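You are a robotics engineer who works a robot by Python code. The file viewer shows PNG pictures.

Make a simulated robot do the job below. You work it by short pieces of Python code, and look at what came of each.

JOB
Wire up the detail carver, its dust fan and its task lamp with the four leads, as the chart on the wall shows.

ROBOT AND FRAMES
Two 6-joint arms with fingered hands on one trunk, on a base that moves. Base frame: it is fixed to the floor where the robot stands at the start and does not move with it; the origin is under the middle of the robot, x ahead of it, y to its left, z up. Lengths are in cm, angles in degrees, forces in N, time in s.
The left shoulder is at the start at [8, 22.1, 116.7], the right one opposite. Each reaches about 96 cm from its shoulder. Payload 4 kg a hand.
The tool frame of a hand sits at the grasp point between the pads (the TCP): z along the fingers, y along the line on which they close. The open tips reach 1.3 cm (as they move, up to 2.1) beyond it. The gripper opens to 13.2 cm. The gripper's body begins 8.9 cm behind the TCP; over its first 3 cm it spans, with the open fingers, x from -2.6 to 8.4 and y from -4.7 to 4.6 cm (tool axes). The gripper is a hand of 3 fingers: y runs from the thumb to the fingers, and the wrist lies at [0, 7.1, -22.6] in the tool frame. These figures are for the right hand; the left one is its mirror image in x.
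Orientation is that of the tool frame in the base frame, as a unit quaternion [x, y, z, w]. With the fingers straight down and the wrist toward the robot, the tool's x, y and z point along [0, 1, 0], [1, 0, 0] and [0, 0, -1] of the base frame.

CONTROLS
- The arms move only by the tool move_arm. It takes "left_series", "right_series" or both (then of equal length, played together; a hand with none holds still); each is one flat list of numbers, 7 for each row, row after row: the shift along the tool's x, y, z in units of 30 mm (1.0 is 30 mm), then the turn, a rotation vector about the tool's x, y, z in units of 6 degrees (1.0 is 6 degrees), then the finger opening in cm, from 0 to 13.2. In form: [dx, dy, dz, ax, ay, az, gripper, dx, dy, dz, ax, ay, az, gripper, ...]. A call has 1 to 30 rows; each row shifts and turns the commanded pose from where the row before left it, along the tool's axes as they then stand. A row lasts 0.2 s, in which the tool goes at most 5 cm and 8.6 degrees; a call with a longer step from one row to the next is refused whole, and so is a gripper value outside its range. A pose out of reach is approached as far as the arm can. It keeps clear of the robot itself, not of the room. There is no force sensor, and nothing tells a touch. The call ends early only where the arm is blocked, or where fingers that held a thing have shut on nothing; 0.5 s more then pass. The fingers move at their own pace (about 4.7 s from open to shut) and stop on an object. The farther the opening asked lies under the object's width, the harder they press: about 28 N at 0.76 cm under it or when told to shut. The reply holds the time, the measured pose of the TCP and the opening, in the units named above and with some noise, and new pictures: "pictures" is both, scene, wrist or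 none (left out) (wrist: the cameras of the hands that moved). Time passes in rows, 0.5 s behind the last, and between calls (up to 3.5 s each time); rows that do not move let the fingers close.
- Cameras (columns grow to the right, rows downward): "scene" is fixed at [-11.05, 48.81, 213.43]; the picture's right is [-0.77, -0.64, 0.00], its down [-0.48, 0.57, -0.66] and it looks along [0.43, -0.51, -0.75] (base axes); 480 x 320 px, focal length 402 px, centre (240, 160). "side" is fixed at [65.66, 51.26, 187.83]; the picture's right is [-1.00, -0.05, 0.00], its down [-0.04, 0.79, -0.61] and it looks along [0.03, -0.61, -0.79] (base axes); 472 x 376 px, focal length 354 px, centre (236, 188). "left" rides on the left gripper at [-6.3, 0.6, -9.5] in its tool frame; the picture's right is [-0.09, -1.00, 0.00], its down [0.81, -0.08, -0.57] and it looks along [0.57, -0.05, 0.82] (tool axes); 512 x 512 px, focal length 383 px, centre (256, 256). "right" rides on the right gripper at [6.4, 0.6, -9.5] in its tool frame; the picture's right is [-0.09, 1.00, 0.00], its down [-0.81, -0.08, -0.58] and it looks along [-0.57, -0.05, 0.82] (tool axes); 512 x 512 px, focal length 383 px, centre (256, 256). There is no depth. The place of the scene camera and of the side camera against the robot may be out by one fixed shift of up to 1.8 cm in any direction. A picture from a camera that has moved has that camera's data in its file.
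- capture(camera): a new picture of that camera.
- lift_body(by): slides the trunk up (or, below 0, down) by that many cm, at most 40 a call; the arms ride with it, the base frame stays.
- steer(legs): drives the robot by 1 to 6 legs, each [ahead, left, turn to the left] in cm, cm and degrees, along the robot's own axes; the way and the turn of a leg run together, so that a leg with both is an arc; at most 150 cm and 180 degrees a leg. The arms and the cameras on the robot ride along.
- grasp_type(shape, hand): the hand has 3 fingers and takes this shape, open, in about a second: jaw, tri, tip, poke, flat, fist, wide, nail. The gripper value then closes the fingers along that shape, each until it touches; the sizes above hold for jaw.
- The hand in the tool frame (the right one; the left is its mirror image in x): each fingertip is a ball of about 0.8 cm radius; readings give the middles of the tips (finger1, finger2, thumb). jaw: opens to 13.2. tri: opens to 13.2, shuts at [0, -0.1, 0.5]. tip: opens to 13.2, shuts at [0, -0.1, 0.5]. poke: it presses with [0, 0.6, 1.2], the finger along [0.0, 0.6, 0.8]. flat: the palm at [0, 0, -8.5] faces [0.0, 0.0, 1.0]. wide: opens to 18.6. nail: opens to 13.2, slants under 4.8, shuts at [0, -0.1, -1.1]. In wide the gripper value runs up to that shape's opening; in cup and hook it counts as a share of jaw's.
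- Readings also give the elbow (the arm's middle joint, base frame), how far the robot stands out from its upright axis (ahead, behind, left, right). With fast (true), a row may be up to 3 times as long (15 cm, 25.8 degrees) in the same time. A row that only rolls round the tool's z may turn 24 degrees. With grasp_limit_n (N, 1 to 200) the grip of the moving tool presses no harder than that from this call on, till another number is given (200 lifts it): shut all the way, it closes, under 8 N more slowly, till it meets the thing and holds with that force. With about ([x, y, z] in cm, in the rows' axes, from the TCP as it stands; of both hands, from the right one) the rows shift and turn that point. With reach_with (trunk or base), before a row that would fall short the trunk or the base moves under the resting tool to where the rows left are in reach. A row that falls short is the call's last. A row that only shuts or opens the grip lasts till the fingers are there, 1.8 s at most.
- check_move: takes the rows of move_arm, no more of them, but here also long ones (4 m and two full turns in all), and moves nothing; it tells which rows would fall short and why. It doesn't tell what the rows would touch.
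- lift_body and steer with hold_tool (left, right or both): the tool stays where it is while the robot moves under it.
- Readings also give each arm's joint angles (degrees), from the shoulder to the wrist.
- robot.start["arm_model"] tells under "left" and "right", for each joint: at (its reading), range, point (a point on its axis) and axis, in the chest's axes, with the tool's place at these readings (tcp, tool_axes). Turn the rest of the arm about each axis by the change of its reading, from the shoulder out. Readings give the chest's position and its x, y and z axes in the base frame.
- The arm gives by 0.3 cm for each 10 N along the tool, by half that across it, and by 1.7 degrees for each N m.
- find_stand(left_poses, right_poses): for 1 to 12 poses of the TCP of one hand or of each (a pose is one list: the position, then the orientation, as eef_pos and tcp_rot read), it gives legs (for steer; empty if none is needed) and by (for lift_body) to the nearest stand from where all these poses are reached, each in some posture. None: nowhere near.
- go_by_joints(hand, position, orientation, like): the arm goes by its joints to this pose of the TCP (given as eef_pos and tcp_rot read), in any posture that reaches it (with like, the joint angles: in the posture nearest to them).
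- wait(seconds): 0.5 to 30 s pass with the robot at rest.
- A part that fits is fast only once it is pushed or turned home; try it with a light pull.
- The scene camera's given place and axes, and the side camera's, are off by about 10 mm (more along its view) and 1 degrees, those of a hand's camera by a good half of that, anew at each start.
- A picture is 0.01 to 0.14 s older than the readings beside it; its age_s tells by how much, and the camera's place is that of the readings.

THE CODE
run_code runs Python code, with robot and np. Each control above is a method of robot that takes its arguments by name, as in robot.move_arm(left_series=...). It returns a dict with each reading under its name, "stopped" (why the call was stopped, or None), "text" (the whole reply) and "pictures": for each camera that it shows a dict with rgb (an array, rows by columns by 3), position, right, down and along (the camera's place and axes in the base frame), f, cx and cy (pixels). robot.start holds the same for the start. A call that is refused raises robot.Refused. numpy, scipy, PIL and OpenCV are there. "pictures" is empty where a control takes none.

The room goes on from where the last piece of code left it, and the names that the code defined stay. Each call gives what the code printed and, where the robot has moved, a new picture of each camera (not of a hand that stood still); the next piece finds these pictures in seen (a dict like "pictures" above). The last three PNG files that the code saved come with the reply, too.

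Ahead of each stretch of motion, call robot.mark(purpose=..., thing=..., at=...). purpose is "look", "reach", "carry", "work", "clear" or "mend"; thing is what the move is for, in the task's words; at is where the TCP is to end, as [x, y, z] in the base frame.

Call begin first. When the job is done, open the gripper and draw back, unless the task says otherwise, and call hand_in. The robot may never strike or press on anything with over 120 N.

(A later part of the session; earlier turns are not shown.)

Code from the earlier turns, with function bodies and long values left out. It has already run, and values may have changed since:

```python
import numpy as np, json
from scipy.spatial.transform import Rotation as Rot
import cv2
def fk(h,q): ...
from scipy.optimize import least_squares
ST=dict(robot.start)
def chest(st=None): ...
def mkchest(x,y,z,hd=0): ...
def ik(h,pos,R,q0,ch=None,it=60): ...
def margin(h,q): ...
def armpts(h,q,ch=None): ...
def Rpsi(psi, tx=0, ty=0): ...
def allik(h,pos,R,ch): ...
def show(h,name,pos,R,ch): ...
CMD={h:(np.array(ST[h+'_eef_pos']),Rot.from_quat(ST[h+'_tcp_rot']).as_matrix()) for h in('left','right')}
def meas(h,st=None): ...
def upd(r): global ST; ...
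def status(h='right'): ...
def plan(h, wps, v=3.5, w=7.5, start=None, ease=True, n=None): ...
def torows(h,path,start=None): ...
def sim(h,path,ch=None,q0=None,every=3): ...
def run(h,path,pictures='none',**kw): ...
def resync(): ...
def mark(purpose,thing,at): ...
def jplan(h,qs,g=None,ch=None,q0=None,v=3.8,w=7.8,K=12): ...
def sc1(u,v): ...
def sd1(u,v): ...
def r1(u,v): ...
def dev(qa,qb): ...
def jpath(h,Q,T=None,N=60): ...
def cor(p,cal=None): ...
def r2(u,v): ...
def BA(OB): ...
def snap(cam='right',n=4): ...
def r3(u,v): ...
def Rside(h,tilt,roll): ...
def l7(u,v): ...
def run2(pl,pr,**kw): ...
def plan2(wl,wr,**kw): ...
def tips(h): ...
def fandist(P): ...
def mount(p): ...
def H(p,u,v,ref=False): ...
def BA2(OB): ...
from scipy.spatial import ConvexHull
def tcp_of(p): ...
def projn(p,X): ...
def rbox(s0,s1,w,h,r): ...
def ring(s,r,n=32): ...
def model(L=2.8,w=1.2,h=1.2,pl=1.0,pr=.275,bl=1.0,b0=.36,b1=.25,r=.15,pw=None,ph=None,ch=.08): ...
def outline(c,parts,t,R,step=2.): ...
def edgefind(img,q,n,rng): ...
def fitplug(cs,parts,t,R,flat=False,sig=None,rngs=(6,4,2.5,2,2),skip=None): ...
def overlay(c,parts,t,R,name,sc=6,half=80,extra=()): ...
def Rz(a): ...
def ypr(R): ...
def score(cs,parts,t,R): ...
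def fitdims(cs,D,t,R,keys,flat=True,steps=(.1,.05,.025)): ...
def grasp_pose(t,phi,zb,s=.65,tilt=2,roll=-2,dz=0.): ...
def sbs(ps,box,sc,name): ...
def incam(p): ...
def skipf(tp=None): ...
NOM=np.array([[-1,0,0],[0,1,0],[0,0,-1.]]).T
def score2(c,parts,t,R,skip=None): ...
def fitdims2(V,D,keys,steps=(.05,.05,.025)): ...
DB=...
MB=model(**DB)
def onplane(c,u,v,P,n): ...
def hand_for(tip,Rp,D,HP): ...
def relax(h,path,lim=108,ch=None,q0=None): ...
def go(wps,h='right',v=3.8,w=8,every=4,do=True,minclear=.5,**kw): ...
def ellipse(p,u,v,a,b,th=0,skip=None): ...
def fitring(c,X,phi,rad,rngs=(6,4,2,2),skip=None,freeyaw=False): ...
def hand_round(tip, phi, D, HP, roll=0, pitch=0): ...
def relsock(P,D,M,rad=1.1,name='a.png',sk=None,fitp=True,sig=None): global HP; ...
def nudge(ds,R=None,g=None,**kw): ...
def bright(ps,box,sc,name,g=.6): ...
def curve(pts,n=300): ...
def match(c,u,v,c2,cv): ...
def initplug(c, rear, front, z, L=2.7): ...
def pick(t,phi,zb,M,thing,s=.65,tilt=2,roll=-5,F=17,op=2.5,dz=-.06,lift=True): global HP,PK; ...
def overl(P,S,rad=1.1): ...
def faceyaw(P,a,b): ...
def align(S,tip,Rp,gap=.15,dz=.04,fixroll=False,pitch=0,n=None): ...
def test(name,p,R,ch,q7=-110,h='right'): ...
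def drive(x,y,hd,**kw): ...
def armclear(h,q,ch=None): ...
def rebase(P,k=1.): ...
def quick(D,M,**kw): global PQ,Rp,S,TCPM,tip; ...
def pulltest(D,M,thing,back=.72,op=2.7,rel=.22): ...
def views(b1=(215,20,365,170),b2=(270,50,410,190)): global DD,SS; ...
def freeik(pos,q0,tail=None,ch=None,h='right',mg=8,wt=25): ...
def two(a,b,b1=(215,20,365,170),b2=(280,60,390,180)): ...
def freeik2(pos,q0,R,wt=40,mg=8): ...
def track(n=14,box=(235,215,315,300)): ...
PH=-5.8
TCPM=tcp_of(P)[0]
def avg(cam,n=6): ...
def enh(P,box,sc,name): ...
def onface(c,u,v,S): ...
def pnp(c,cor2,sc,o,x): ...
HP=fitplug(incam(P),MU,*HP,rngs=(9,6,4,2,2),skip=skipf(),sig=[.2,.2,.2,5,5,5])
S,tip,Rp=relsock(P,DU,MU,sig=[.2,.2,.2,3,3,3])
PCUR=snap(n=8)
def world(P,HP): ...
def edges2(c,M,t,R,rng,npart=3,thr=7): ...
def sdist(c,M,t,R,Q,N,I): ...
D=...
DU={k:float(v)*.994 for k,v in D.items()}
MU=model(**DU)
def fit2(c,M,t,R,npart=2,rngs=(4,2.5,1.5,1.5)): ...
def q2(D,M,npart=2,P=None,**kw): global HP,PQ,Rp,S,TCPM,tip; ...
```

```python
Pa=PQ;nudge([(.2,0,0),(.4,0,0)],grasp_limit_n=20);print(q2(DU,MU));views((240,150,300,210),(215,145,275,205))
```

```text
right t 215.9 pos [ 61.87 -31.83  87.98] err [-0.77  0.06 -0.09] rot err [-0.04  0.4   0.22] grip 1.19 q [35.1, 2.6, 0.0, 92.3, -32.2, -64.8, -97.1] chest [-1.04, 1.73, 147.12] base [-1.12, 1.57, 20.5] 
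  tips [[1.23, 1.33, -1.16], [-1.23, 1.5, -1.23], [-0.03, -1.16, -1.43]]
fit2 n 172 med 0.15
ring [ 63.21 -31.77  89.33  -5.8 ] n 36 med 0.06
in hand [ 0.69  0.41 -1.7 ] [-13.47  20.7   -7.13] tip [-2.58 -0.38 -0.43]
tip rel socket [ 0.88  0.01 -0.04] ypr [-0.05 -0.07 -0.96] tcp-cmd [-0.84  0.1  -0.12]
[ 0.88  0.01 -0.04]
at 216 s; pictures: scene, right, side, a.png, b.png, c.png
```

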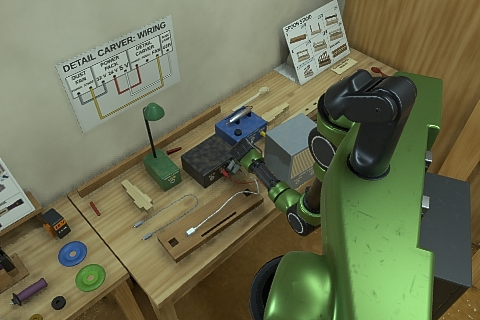

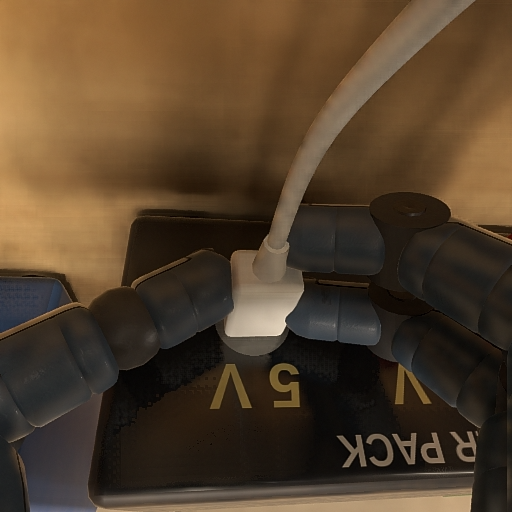

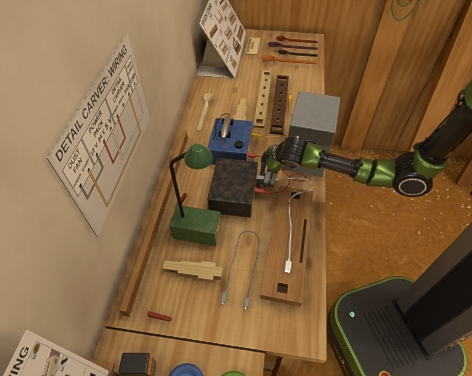

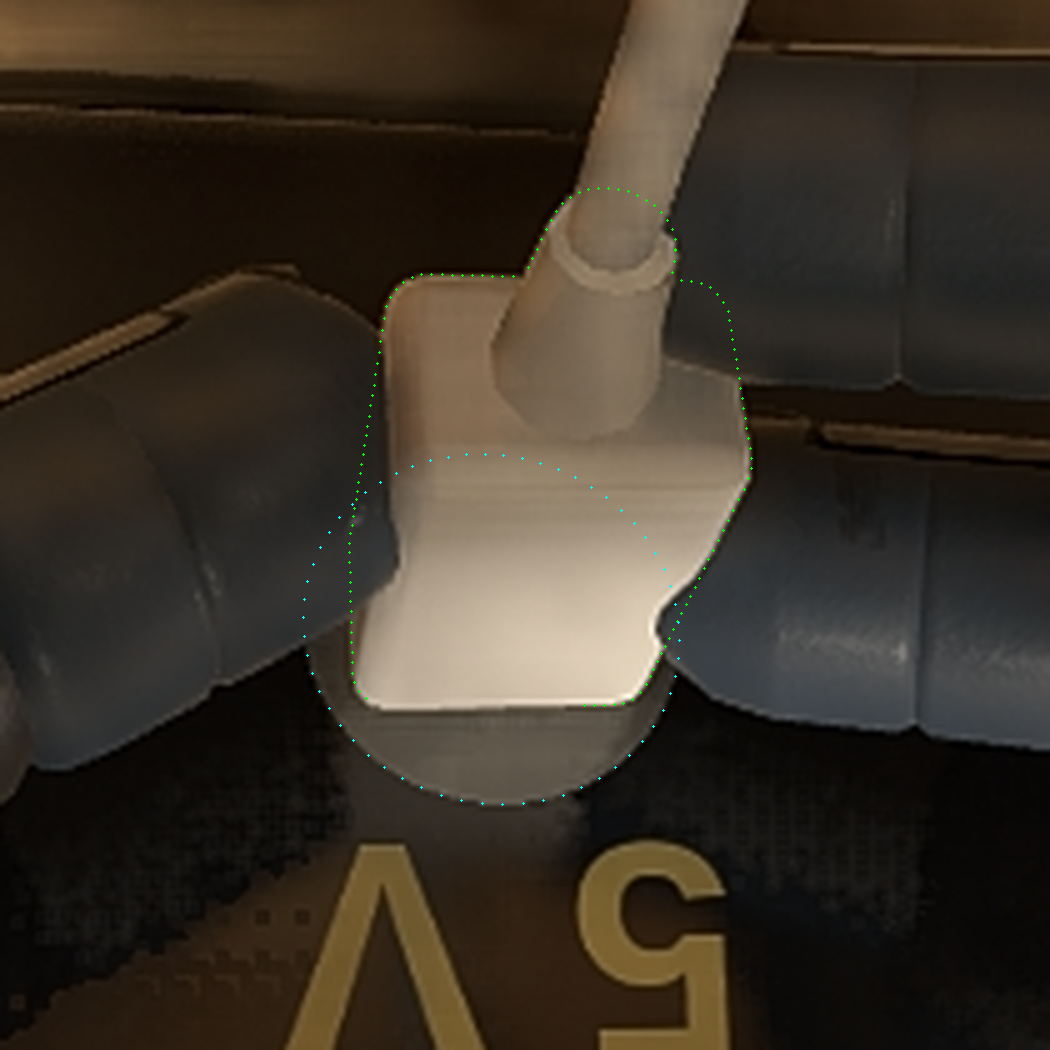

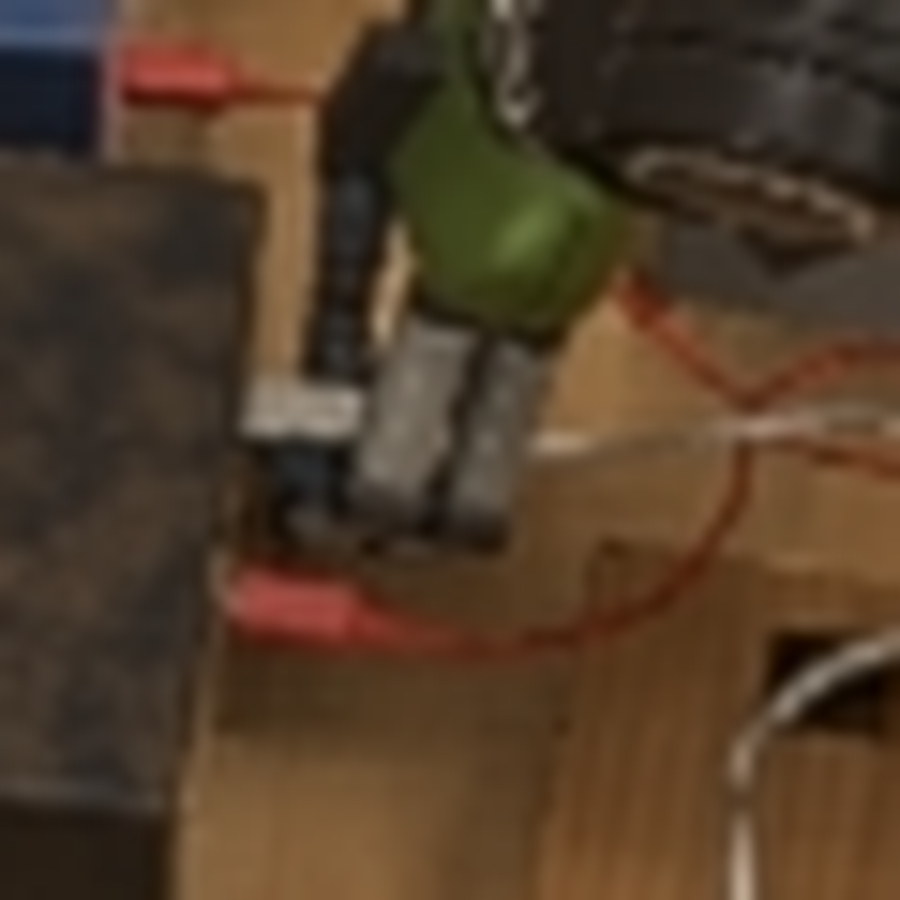

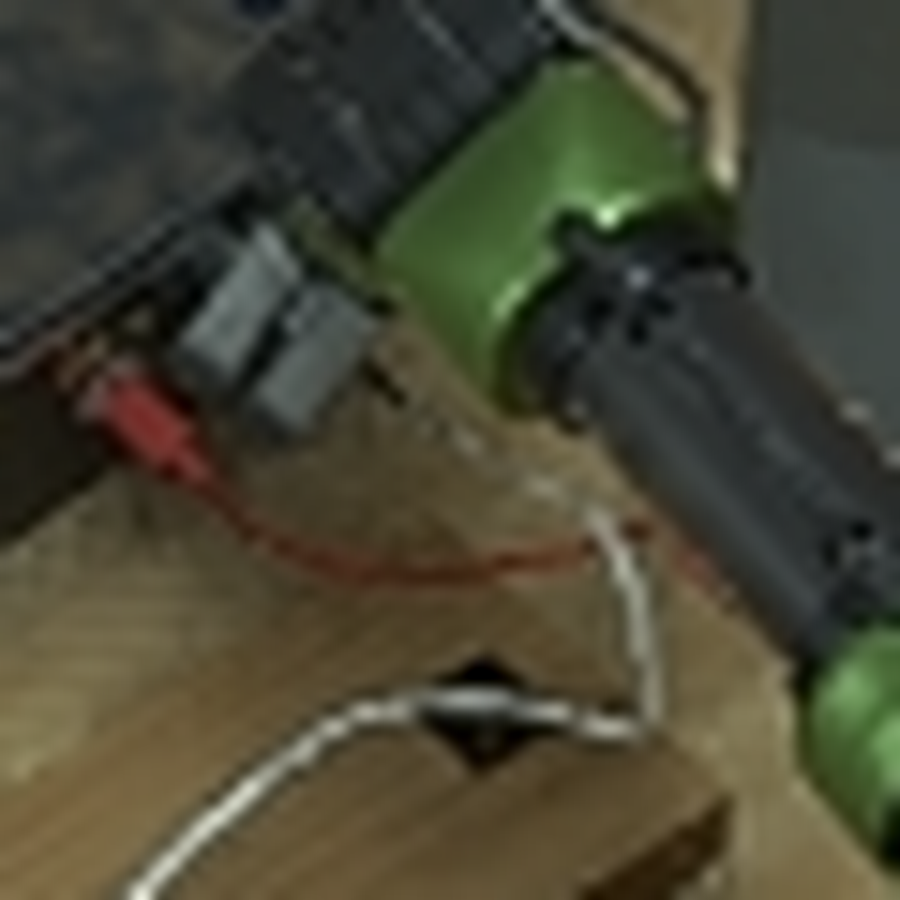

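```python
Pa=PQ;nudge([(.2,0,0)]);print(q2(DU,MU));Pb=PQ
mark('work','white plug in PACK 5 V, light pull',CMD['right'][0]-1.15*Rz(PH)[:,0])
nudge([(-.55,0,0),(-1.0,0,0),(-1.15,0,0)]);print(q2(DU,MU));bright([Pa,Pb,PQ],(205,265,305,385),4,'b.png')
```

```text
right t 216.4 pos [ 61.88 -31.84  87.98] err [-0.95  0.07 -0.09] rot err [-0.04  0.4   0.22] grip 1.2 q [35.1, 2.7, 0.0, 92.2, -32.2, -64.8, -97.2] chest [-1.07, 1.73, 147.12] base [-1.13, 1.57, 20.5] 
  tips [[1.23, 1.33, -1.16], [-1.23, 1.5, -1.23], [-0.03, -1.16, -1.43]]
fit2 n 171 med 0.19
ring [ 63.2  -31.77  89.33  -5.8 ] n 36 med 0.1
in hand [ 0.71  0.41 -1.72] [-13.47  20.89  -6.96] tip [-2.57 -0.37 -0.43]
tip rel socket [ 0.89  0.01 -0.05] ypr [-0.    0.21 -0.79] tcp-cmd [-1.03  0.09 -0.12]
[ 0.89  0.01 -0.05]
right t 217.3 pos [ 61.8  -31.6   88.05] err [ 0.11  0.19 -0.02] rot err [ 0.28 -0.17 -0.08] grip 1.17 q [35.3, 1.9, 0.0, 93.5, -31.9, -64.8, -96.8] chest [-0.69, 1.6, 147.18] base [-1.09, 1.56, 20.5] 
  tips [[1.29, 1.23, -1.18], [-1.13, 1.41, -1.07], [-0.03, -1.16, -1.43]]
fit2 n 167 med 0.17
ring [ 63.35 -31.84  89.28  -5.8 ] n 36 med 0.07
in hand [ 0.62  0.36 -1.67] [-13.41  22.34  -7.33] tip [-2.62 -0.41 -0.3 ]
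tip rel socket [ 0.91  0.01 -0.05] ypr [-0.09  1.01 -1.05] tcp-cmd [ 0.21  0.07 -0.08]
[ 0.91  0.01 -0.05]
at 217 s; pictures: scene, side, a.png, b.png
```

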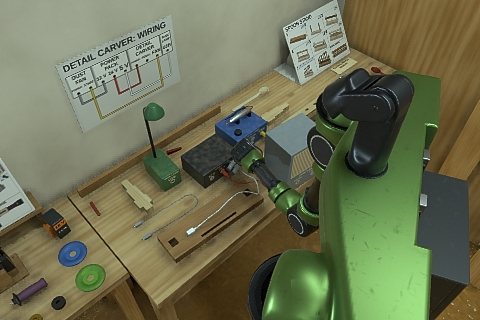

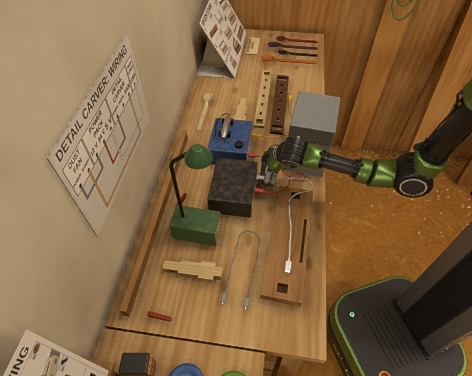

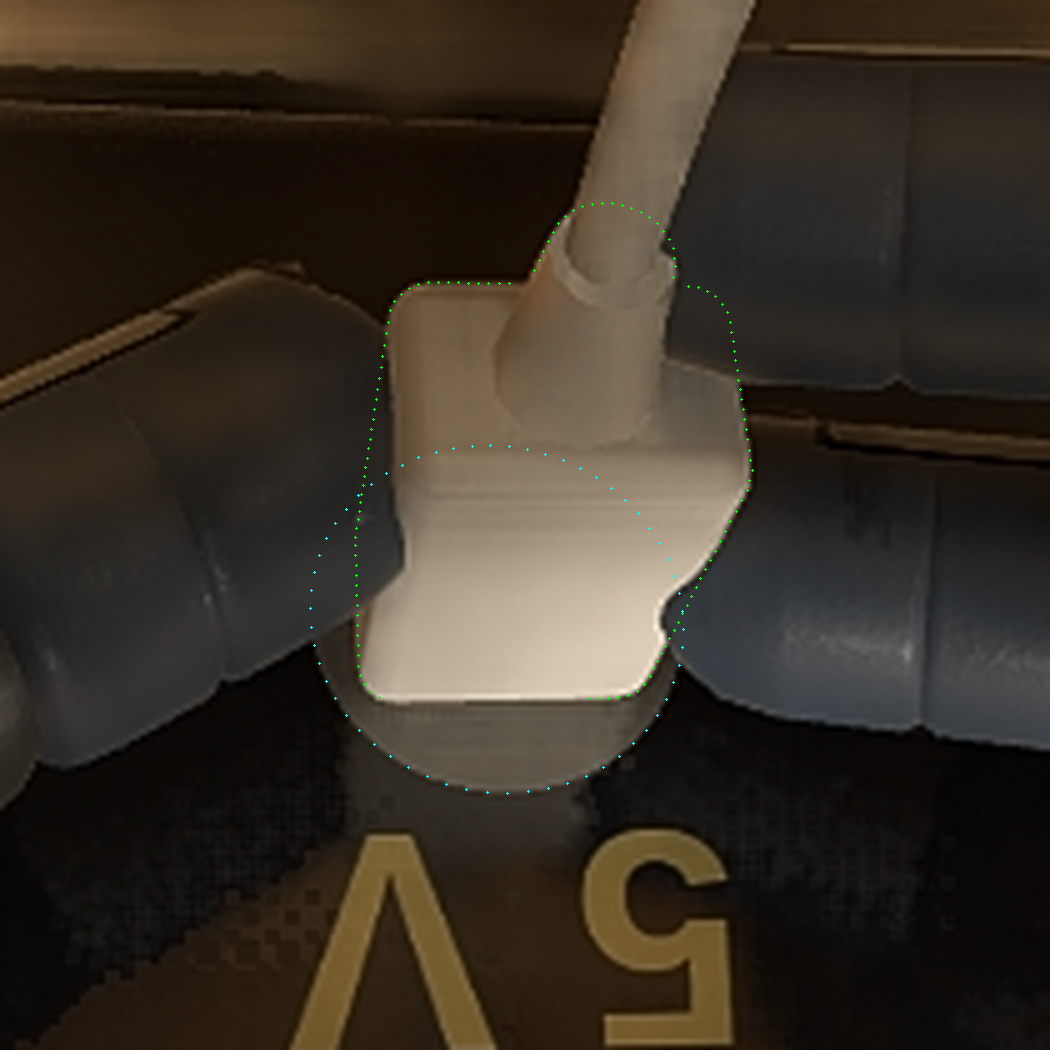

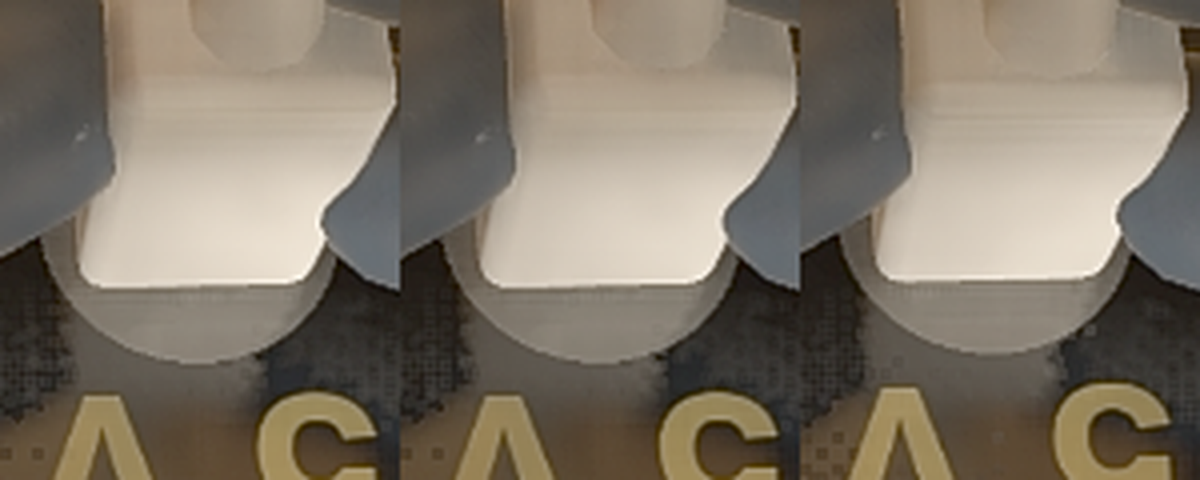

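```python
p0,R0_=CMD['right'];B=Rz(PH)
mark('clear','white plug in PACK 5 V',[60.3,-26,93.5])
nudge([(.22,0,0)]*2,g=3.3);p0,R0_=CMD['right']
run('right',plan('right',[(p0+B@[-.4,0,2.2],R0_),(p0+B@[-1,1.5,4.5],Rpsi(90,-2,-15)),((60.3,-26,93.5),Rpsi(92,-2,-8))],v=2.2))
P=snap(n=6);c=cor(P);S24=np.array([63.9,-26.2,89.3])
t,R=fitplug(c,MB[:2],S24-B[:,0]*2.7,B,sig=[.3,.3,.3,3,3,3],rngs=(7,4,2,2),skip=skipf())
hull=[np.float32(u[ConvexHull(u).vertices]) for u in(projn(c,t+m@R.T) for m in MB[:2])];sf=skipf()
S=fitring(c,S24,PH,1.1,skip=lambda q:any(cv2.pointPolygonTest(h_,tuple(map(float,q)),True)>-3 for h_ in hull) or sf(0,q,0))
print((t+R@[DB['L']+DB['pl'],0,0]-S)@B,ypr(B.T@R),(c['position']-S)@B);overlay(c,MB[:2],t,R,'a.png',sc=7,half=70,extra=S+ring(0,1.1,60)@B.T)
views((200,130,380,320),(150,130,330,290))
```

```text
right t 218.2 pos [ 61.8  -31.56  88.08] err [-0.11  0.26  0.01] rot err [0.13 0.05 0.02] grip 3.43 q [35.2, 2.1, 0.0, 93.3, -32.0, -64.9, -96.9] chest [-0.97, 1.62, 147.13] base [-1.13, 1.57, 20.5] 
  tips [[1.14, 2.48, -1.12], [-1.22, 2.46, -1.09], [0.06, -2.58, -1.24]]
right t 219.9 pos [ 60.25 -25.73  93.48] err [-0.05  0.27 -0.02] rot err [ 0.3  -0.06 -0.35] grip 3.43 q [25.5, 7.5, 0.0, 98.3, -36.6, -92.3, -99.5] chest [-0.94, 1.65, 147.13] base [-1.12, 1.57, 20.5] 
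  tips [[1.14, 2.48, -1.12], [-1.22, 2.46, -1.09], [0.06, -2.58, -1.24]]
fit n 112 median px 0.19
ring [ 63.97 -26.23  89.36  -5.8 ] n 61 med 0.06
[ 0.73  0.   -0.18] [ -3.7   -3.26 -18.38] [-10.89  -0.65  12.01]
at 220 s; pictures: scene, right, side, a.png, b.png, c.png
```

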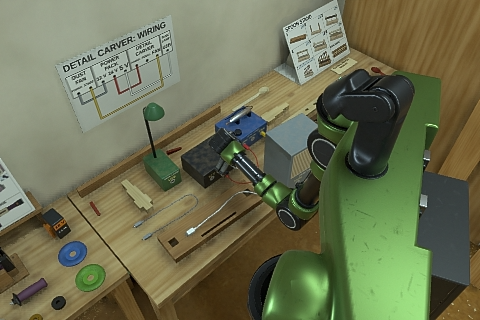

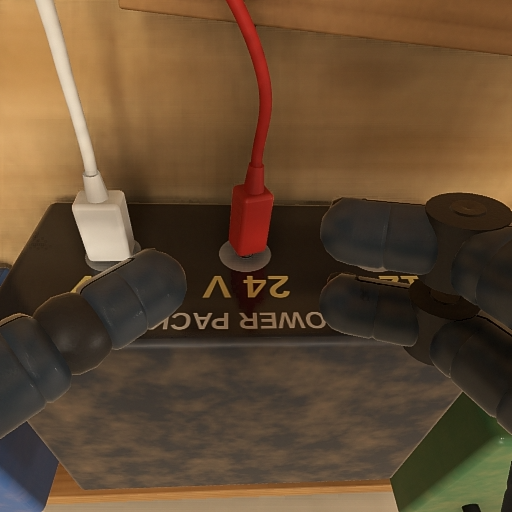

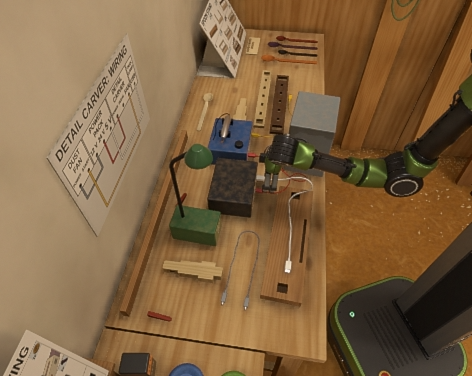

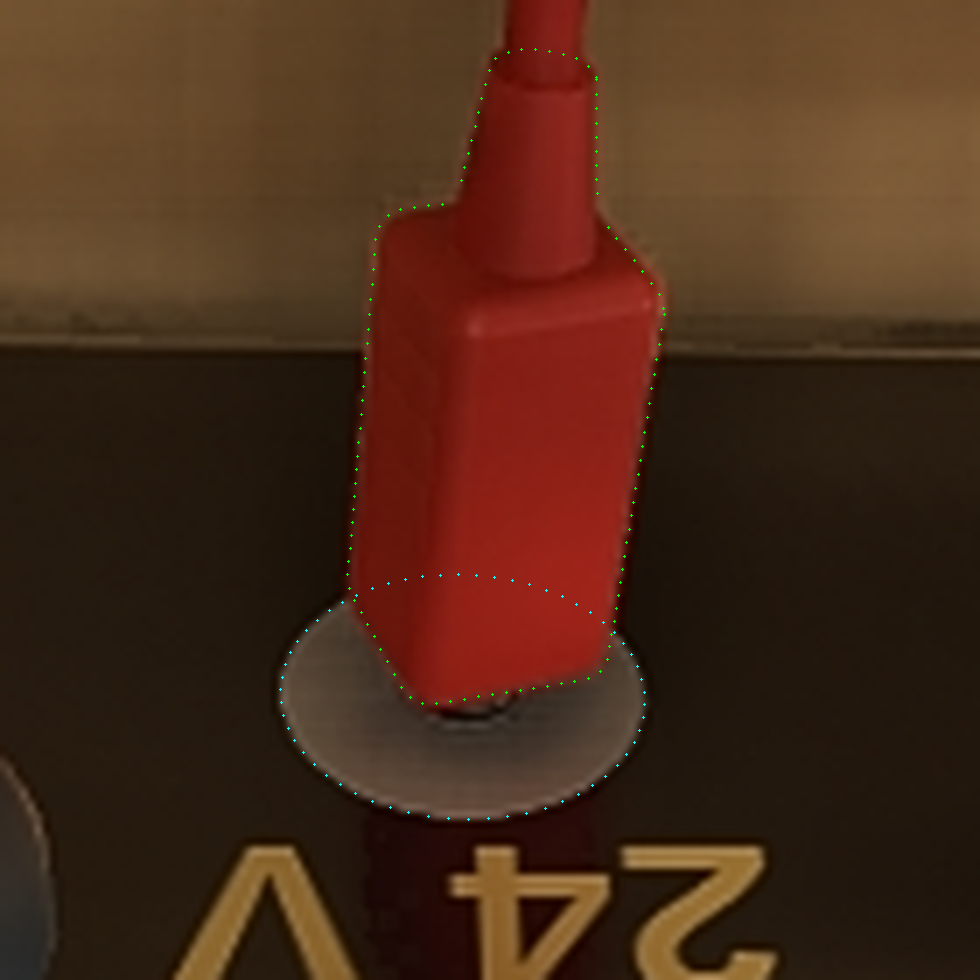

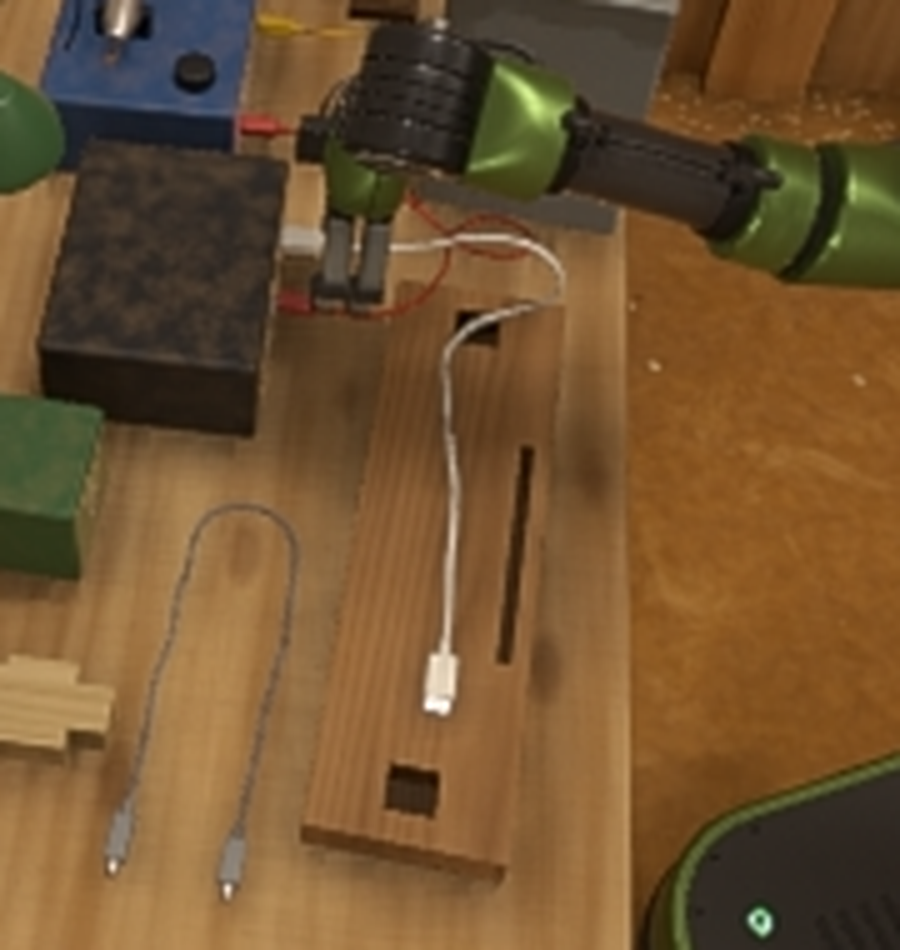

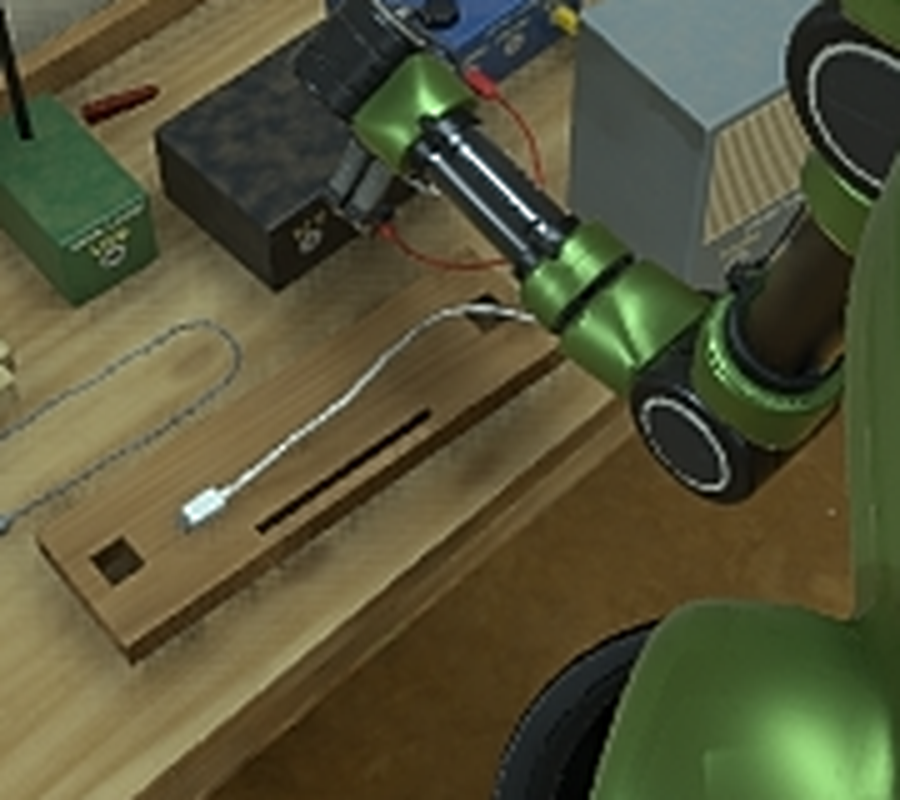

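```python
SK=S.copy();HP=(np.array([.78,.1,-1.0]),NOM@Rot.from_euler('ZYX',[-4,7,-3],degrees=True).as_matrix())
Rp0=B@Rot.from_euler('ZYX',[-2,-1,-6],degrees=True).as_matrix()
pg,Rg=hand_for(SK+B@[.57,0,0],Rp0,DB,HP);pg=pg-[0,.22,0];print(pg,ypr(Rpsi(PH+90).T@Rg))
mark('mend','red plug in PACK 24 V, press it home again',pg+B[:,0]*.4)
run('right',plan('right',[(pg+[0,0,1.6],Rg,2.8),(pg,Rg,2.8)],v=1.8))
P=snap();c=cor(P);t,R=fitplug(c,MB[:2],t+[-.16,0,.18],R,sig=[.3,.3,.3,3,3,3],rngs=(9,6,4,2,2),skip=skipf());p,Rt=tcp_of(P);HP=((t-p)@Rt,Rt.T@R)
S,tip,Rp=relsock(P,DB,MB[:2],sig=[.1,.1,.1,3,3,3])
```

```text
[ 61.81 -26.23  88.42] [-2.4  -7.76  3.58]
right t 221.4 pos [ 61.63 -26.19  88.5 ] err [-0.18  0.04  0.08] rot err [ 0.14 -0.16 -0.13] grip 2.83 q [22.4, 10.1, 0.0, 85.3, -43.7, -89.3, -87.1] chest [-0.94, 1.64, 147.13] base [-1.12, 1.57, 20.5] 
  tips [[1.2, 2.2, -0.99], [-1.11, 2.17, -0.9], [-0.01, -2.4, -1.12]]
fit n 148 median px 0.2
fit n 147 median px 0.2
ring [ 64.01 -26.26  89.19  -5.8 ] n 60 med 0.09
in hand [ 0.47  0.31 -0.59] [ -5.78   3.31 -19.9 ] tip [-3.15 -0.05 -0.38]
tip rel socket [ 0.75 -0.02 -0.1 ] ypr [ -3.64  -4.73 -22.62] tcp-cmd [-0.14  0.07 -0.13]
at 221 s; pictures: scene, right, side, a.png
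```

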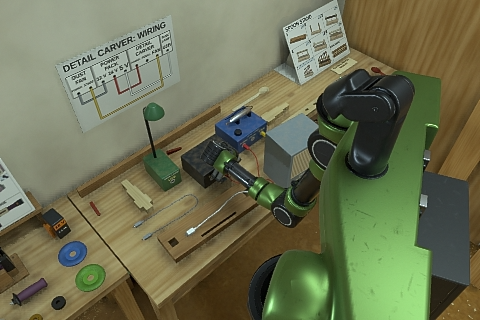

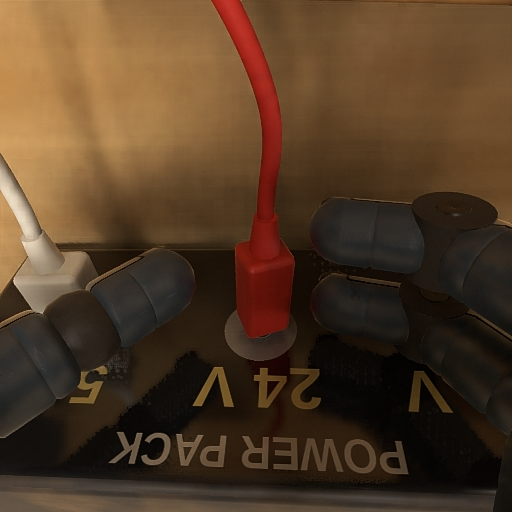

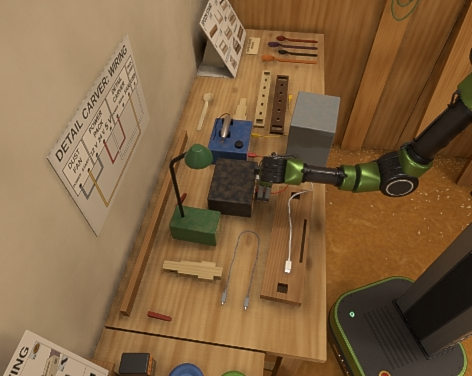

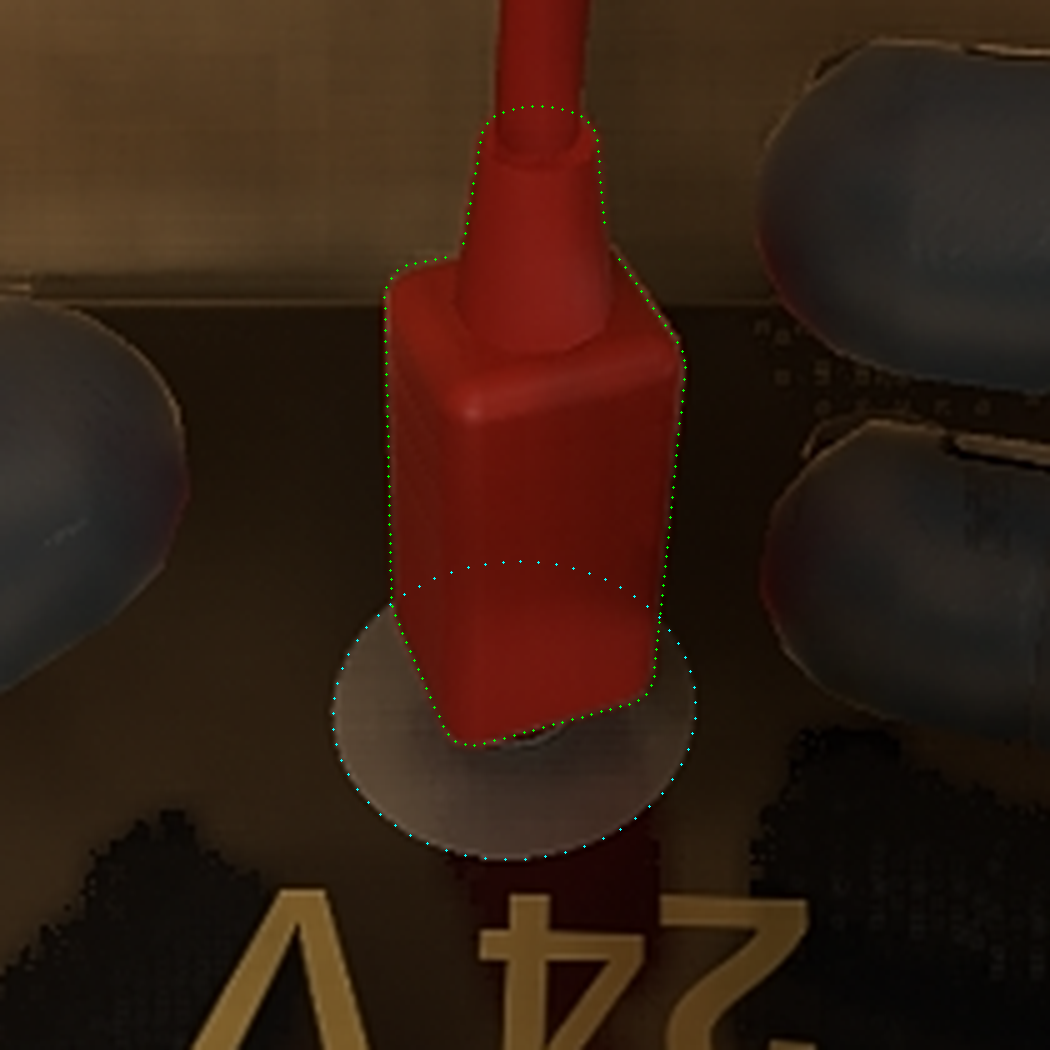

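```python
p0,R0_=CMD['right'];p1=p0+B@[-.2,.2,-.28]
run('right',[(p1,R0_,2.2),(p1,R0_,0),(p1,R0_,0),(p1,R0_,0)],grasp_limit_n=16)
nudge([(.1,-.08,.1),(.45,-.12,.14),(.8,-.12,.14)])
HP=(np.array([.75,.1,-1.0]),NOM@Rot.from_euler('ZYX',[-5,6,-12],degrees=True).as_matrix())
P=snap();HP=fitplug(incam(P),MB[:2],*HP,rngs=(10,7,5,3,2),skip=skipf());print(quick(DB,MB[:2]))
```

```text
right t 223.6 pos [ 61.63 -25.88  88.18] err [-0.01  0.13  0.04] rot err [ 0.14 -0.16 -0.13] grip 0.76 q [22.1, 10.0, 0.0, 85.0, -43.8, -89.2, -86.5] chest [-0.94, 1.62, 147.13] base [-1.12, 1.57, 20.5] 
  tips [[1.16, 0.99, -1.07], [-1.13, 1.3, -0.99], [-0.02, -1.22, -1.22]]
right t 224.7 pos [ 61.82 -25.99  88.1 ] err [-0.6   0.22 -0.18] rot err [ 0.03  0.08 -0.04] grip 0.77 q [22.2, 11.0, 0.0, 83.7, -43.8, -89.2, -86.5] chest [-1.08, 1.71, 147.16] base [-1.14, 1.57, 20.5] 
  tips [[1.22, 0.99, -1.15], [-1.13, 1.3, -0.99], [0.0, -1.26, -1.32]]
fit n 66 median px 0.11
fit n 65 median px 0.11
ring [ 64.17 -26.23  89.3   -5.8 ] n 48 med 0.09
in hand [ 0.37  0.04 -0.96] [ -4.71   6.78 -16.23] tip [-3.24 -0.26 -0.53]
tip rel socket [ 1.09 -0.03 -0.13] ypr [ -2.88  -1.22 -19.1 ] tcp-cmd [-0.31  0.23 -0.09]
[ 1.09 -0.03 -0.13]
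at 225 s; pictures: scene, right, side, a.png
```

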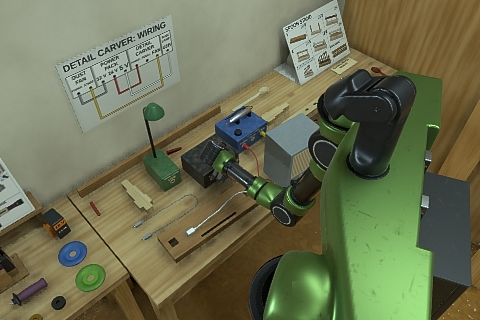

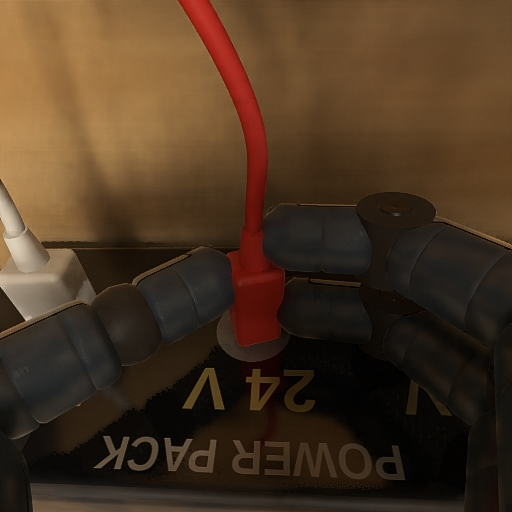

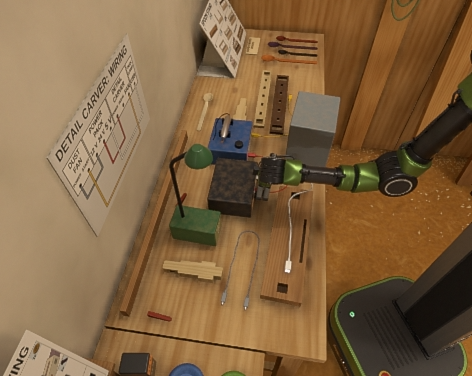

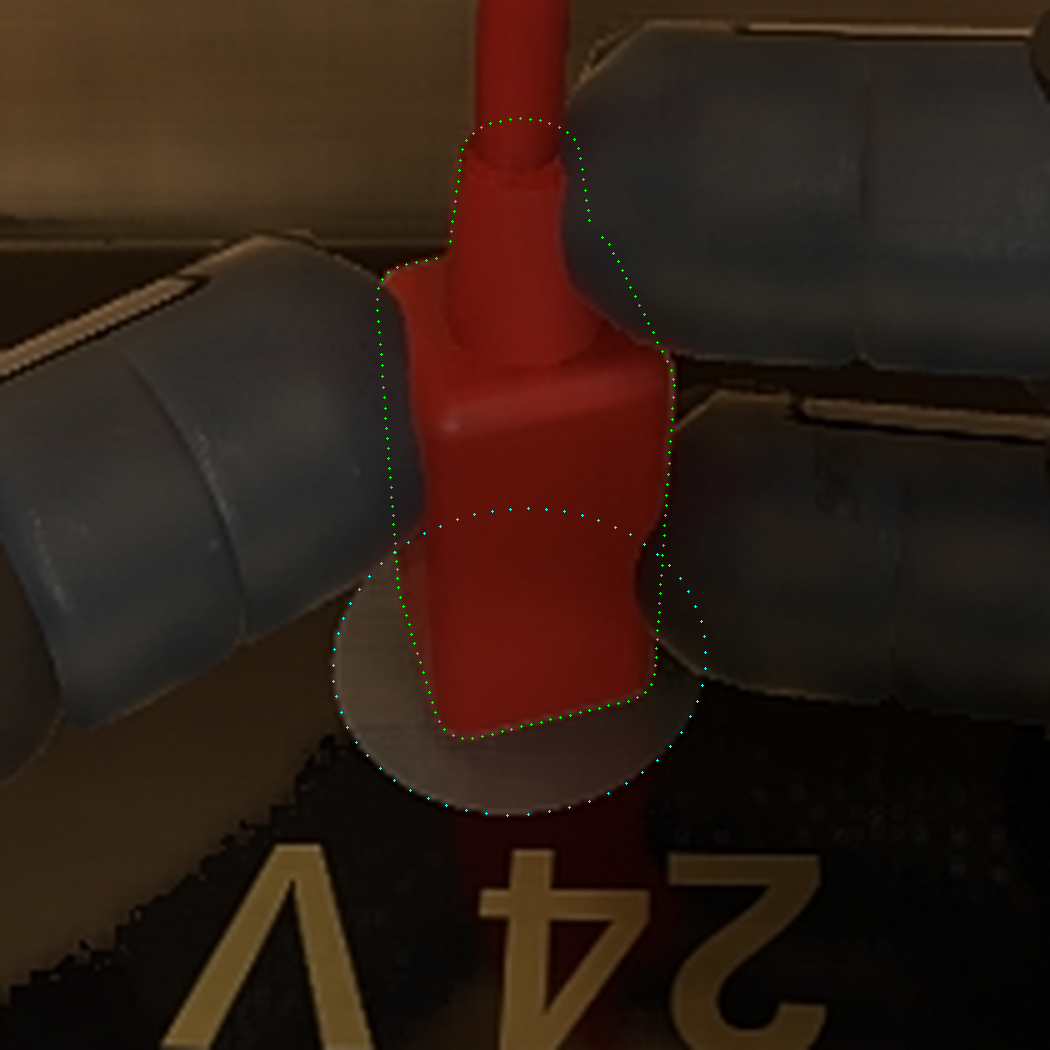

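```python
nudge([(.22,-.13,.03)]);print(quick(DB,MB[:2]))
print(pulltest(DB,MB[:2],'red plug in PACK 24 V',back=.8,op=2.6))
P=snap();S,tip,Rp=relsock(P,DB,MB[:2],name='b.png',sig=[.1,.1,.1,3,3,3])
```

```text
right t 225.2 pos [ 61.83 -26.04  88.13] err [-0.79  0.32 -0.18] rot err [ 0.03  0.08 -0.04] grip 0.77 q [22.3, 11.0, 0.0, 83.7, -43.7, -89.1, -86.6] chest [-1.1, 1.72, 147.16] base [-1.13, 1.57, 20.5] 
  tips [[1.22, 0.99, -1.15], [-1.13, 1.3, -0.99], [0.0, -1.26, -1.32]]
fit n 64 median px 0.14
ring [ 63.96 -26.26  89.28  -5.8 ] n 47 med 0.09
in hand [ 0.38  0.04 -0.95] [ -3.97   6.97 -16.31] tip [-3.24 -0.21 -0.51]
tip rel socket [ 1.1  -0.02 -0.13] ypr [ -2.08  -0.91 -19.26] tcp-cmd [-0.73  0.26 -0.1 ]
[ 1.1  -0.02 -0.13]
right t 226.7 pos [ 61.81 -26.08  88.28] err [-0.02  0.2  -0.03] rot err [ 0.13 -0.15 -0.02] grip 0.76 q [22.4, 10.3, 0.0, 84.9, -43.7, -89.1, -86.9] chest [-0.73, 1.74, 147.1] base [-1.11, 1.57, 20.5] 
  tips [[1.22, 0.99, -1.15], [-1.13, 1.3, -0.99], [0.0, -1.26, -1.32]]
fit n 66 median px 0.15
ring [ 64.01 -26.26  89.37  -5.8 ] n 50 med 0.08
in hand [ 0.29  0.04 -0.96] [ -2.99   7.92 -15.91] tip [-3.32 -0.15 -0.46]
tip rel socket [ 1.09 -0.02 -0.12] ypr [ -0.95  -0.1  -19.04] tcp-cmd [0.02 0.21 0.03]
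depth 0.9698068594165723 0.9637882933817647
right t 228.4 pos [ 62.01 -26.11  88.26] err [-0.04  0.19 -0.05] rot err [ 0.14 -0.16 -0.13] grip 2.61 q [22.4, 10.7, 0.0, 84.3, -43.7, -89.0, -86.7] chest [-0.88, 1.75, 147.13] base [-1.12, 1.57, 20.5] 
  tips [[1.21, 2.07, -1.1], [-1.25, 2.13, -1.17], [-0.03, -2.2, -1.16]]
True
fit n 146 median px 0.26
ring [ 63.96 -26.23  89.25  -5.8 ] n 56 med 0.08
in hand [ 0.41  0.09 -0.99] [ -3.02   7.37 -16.64] tip [-3.21 -0.1  -0.52]
tip rel socket [ 1.12 -0.02 -0.13] ypr [ -1.07  -0.69 -19.71] tcp-cmd [-0.09  0.18 -0.16]
at 228 s; pictures: scene, right, side, a.png, b.png
```

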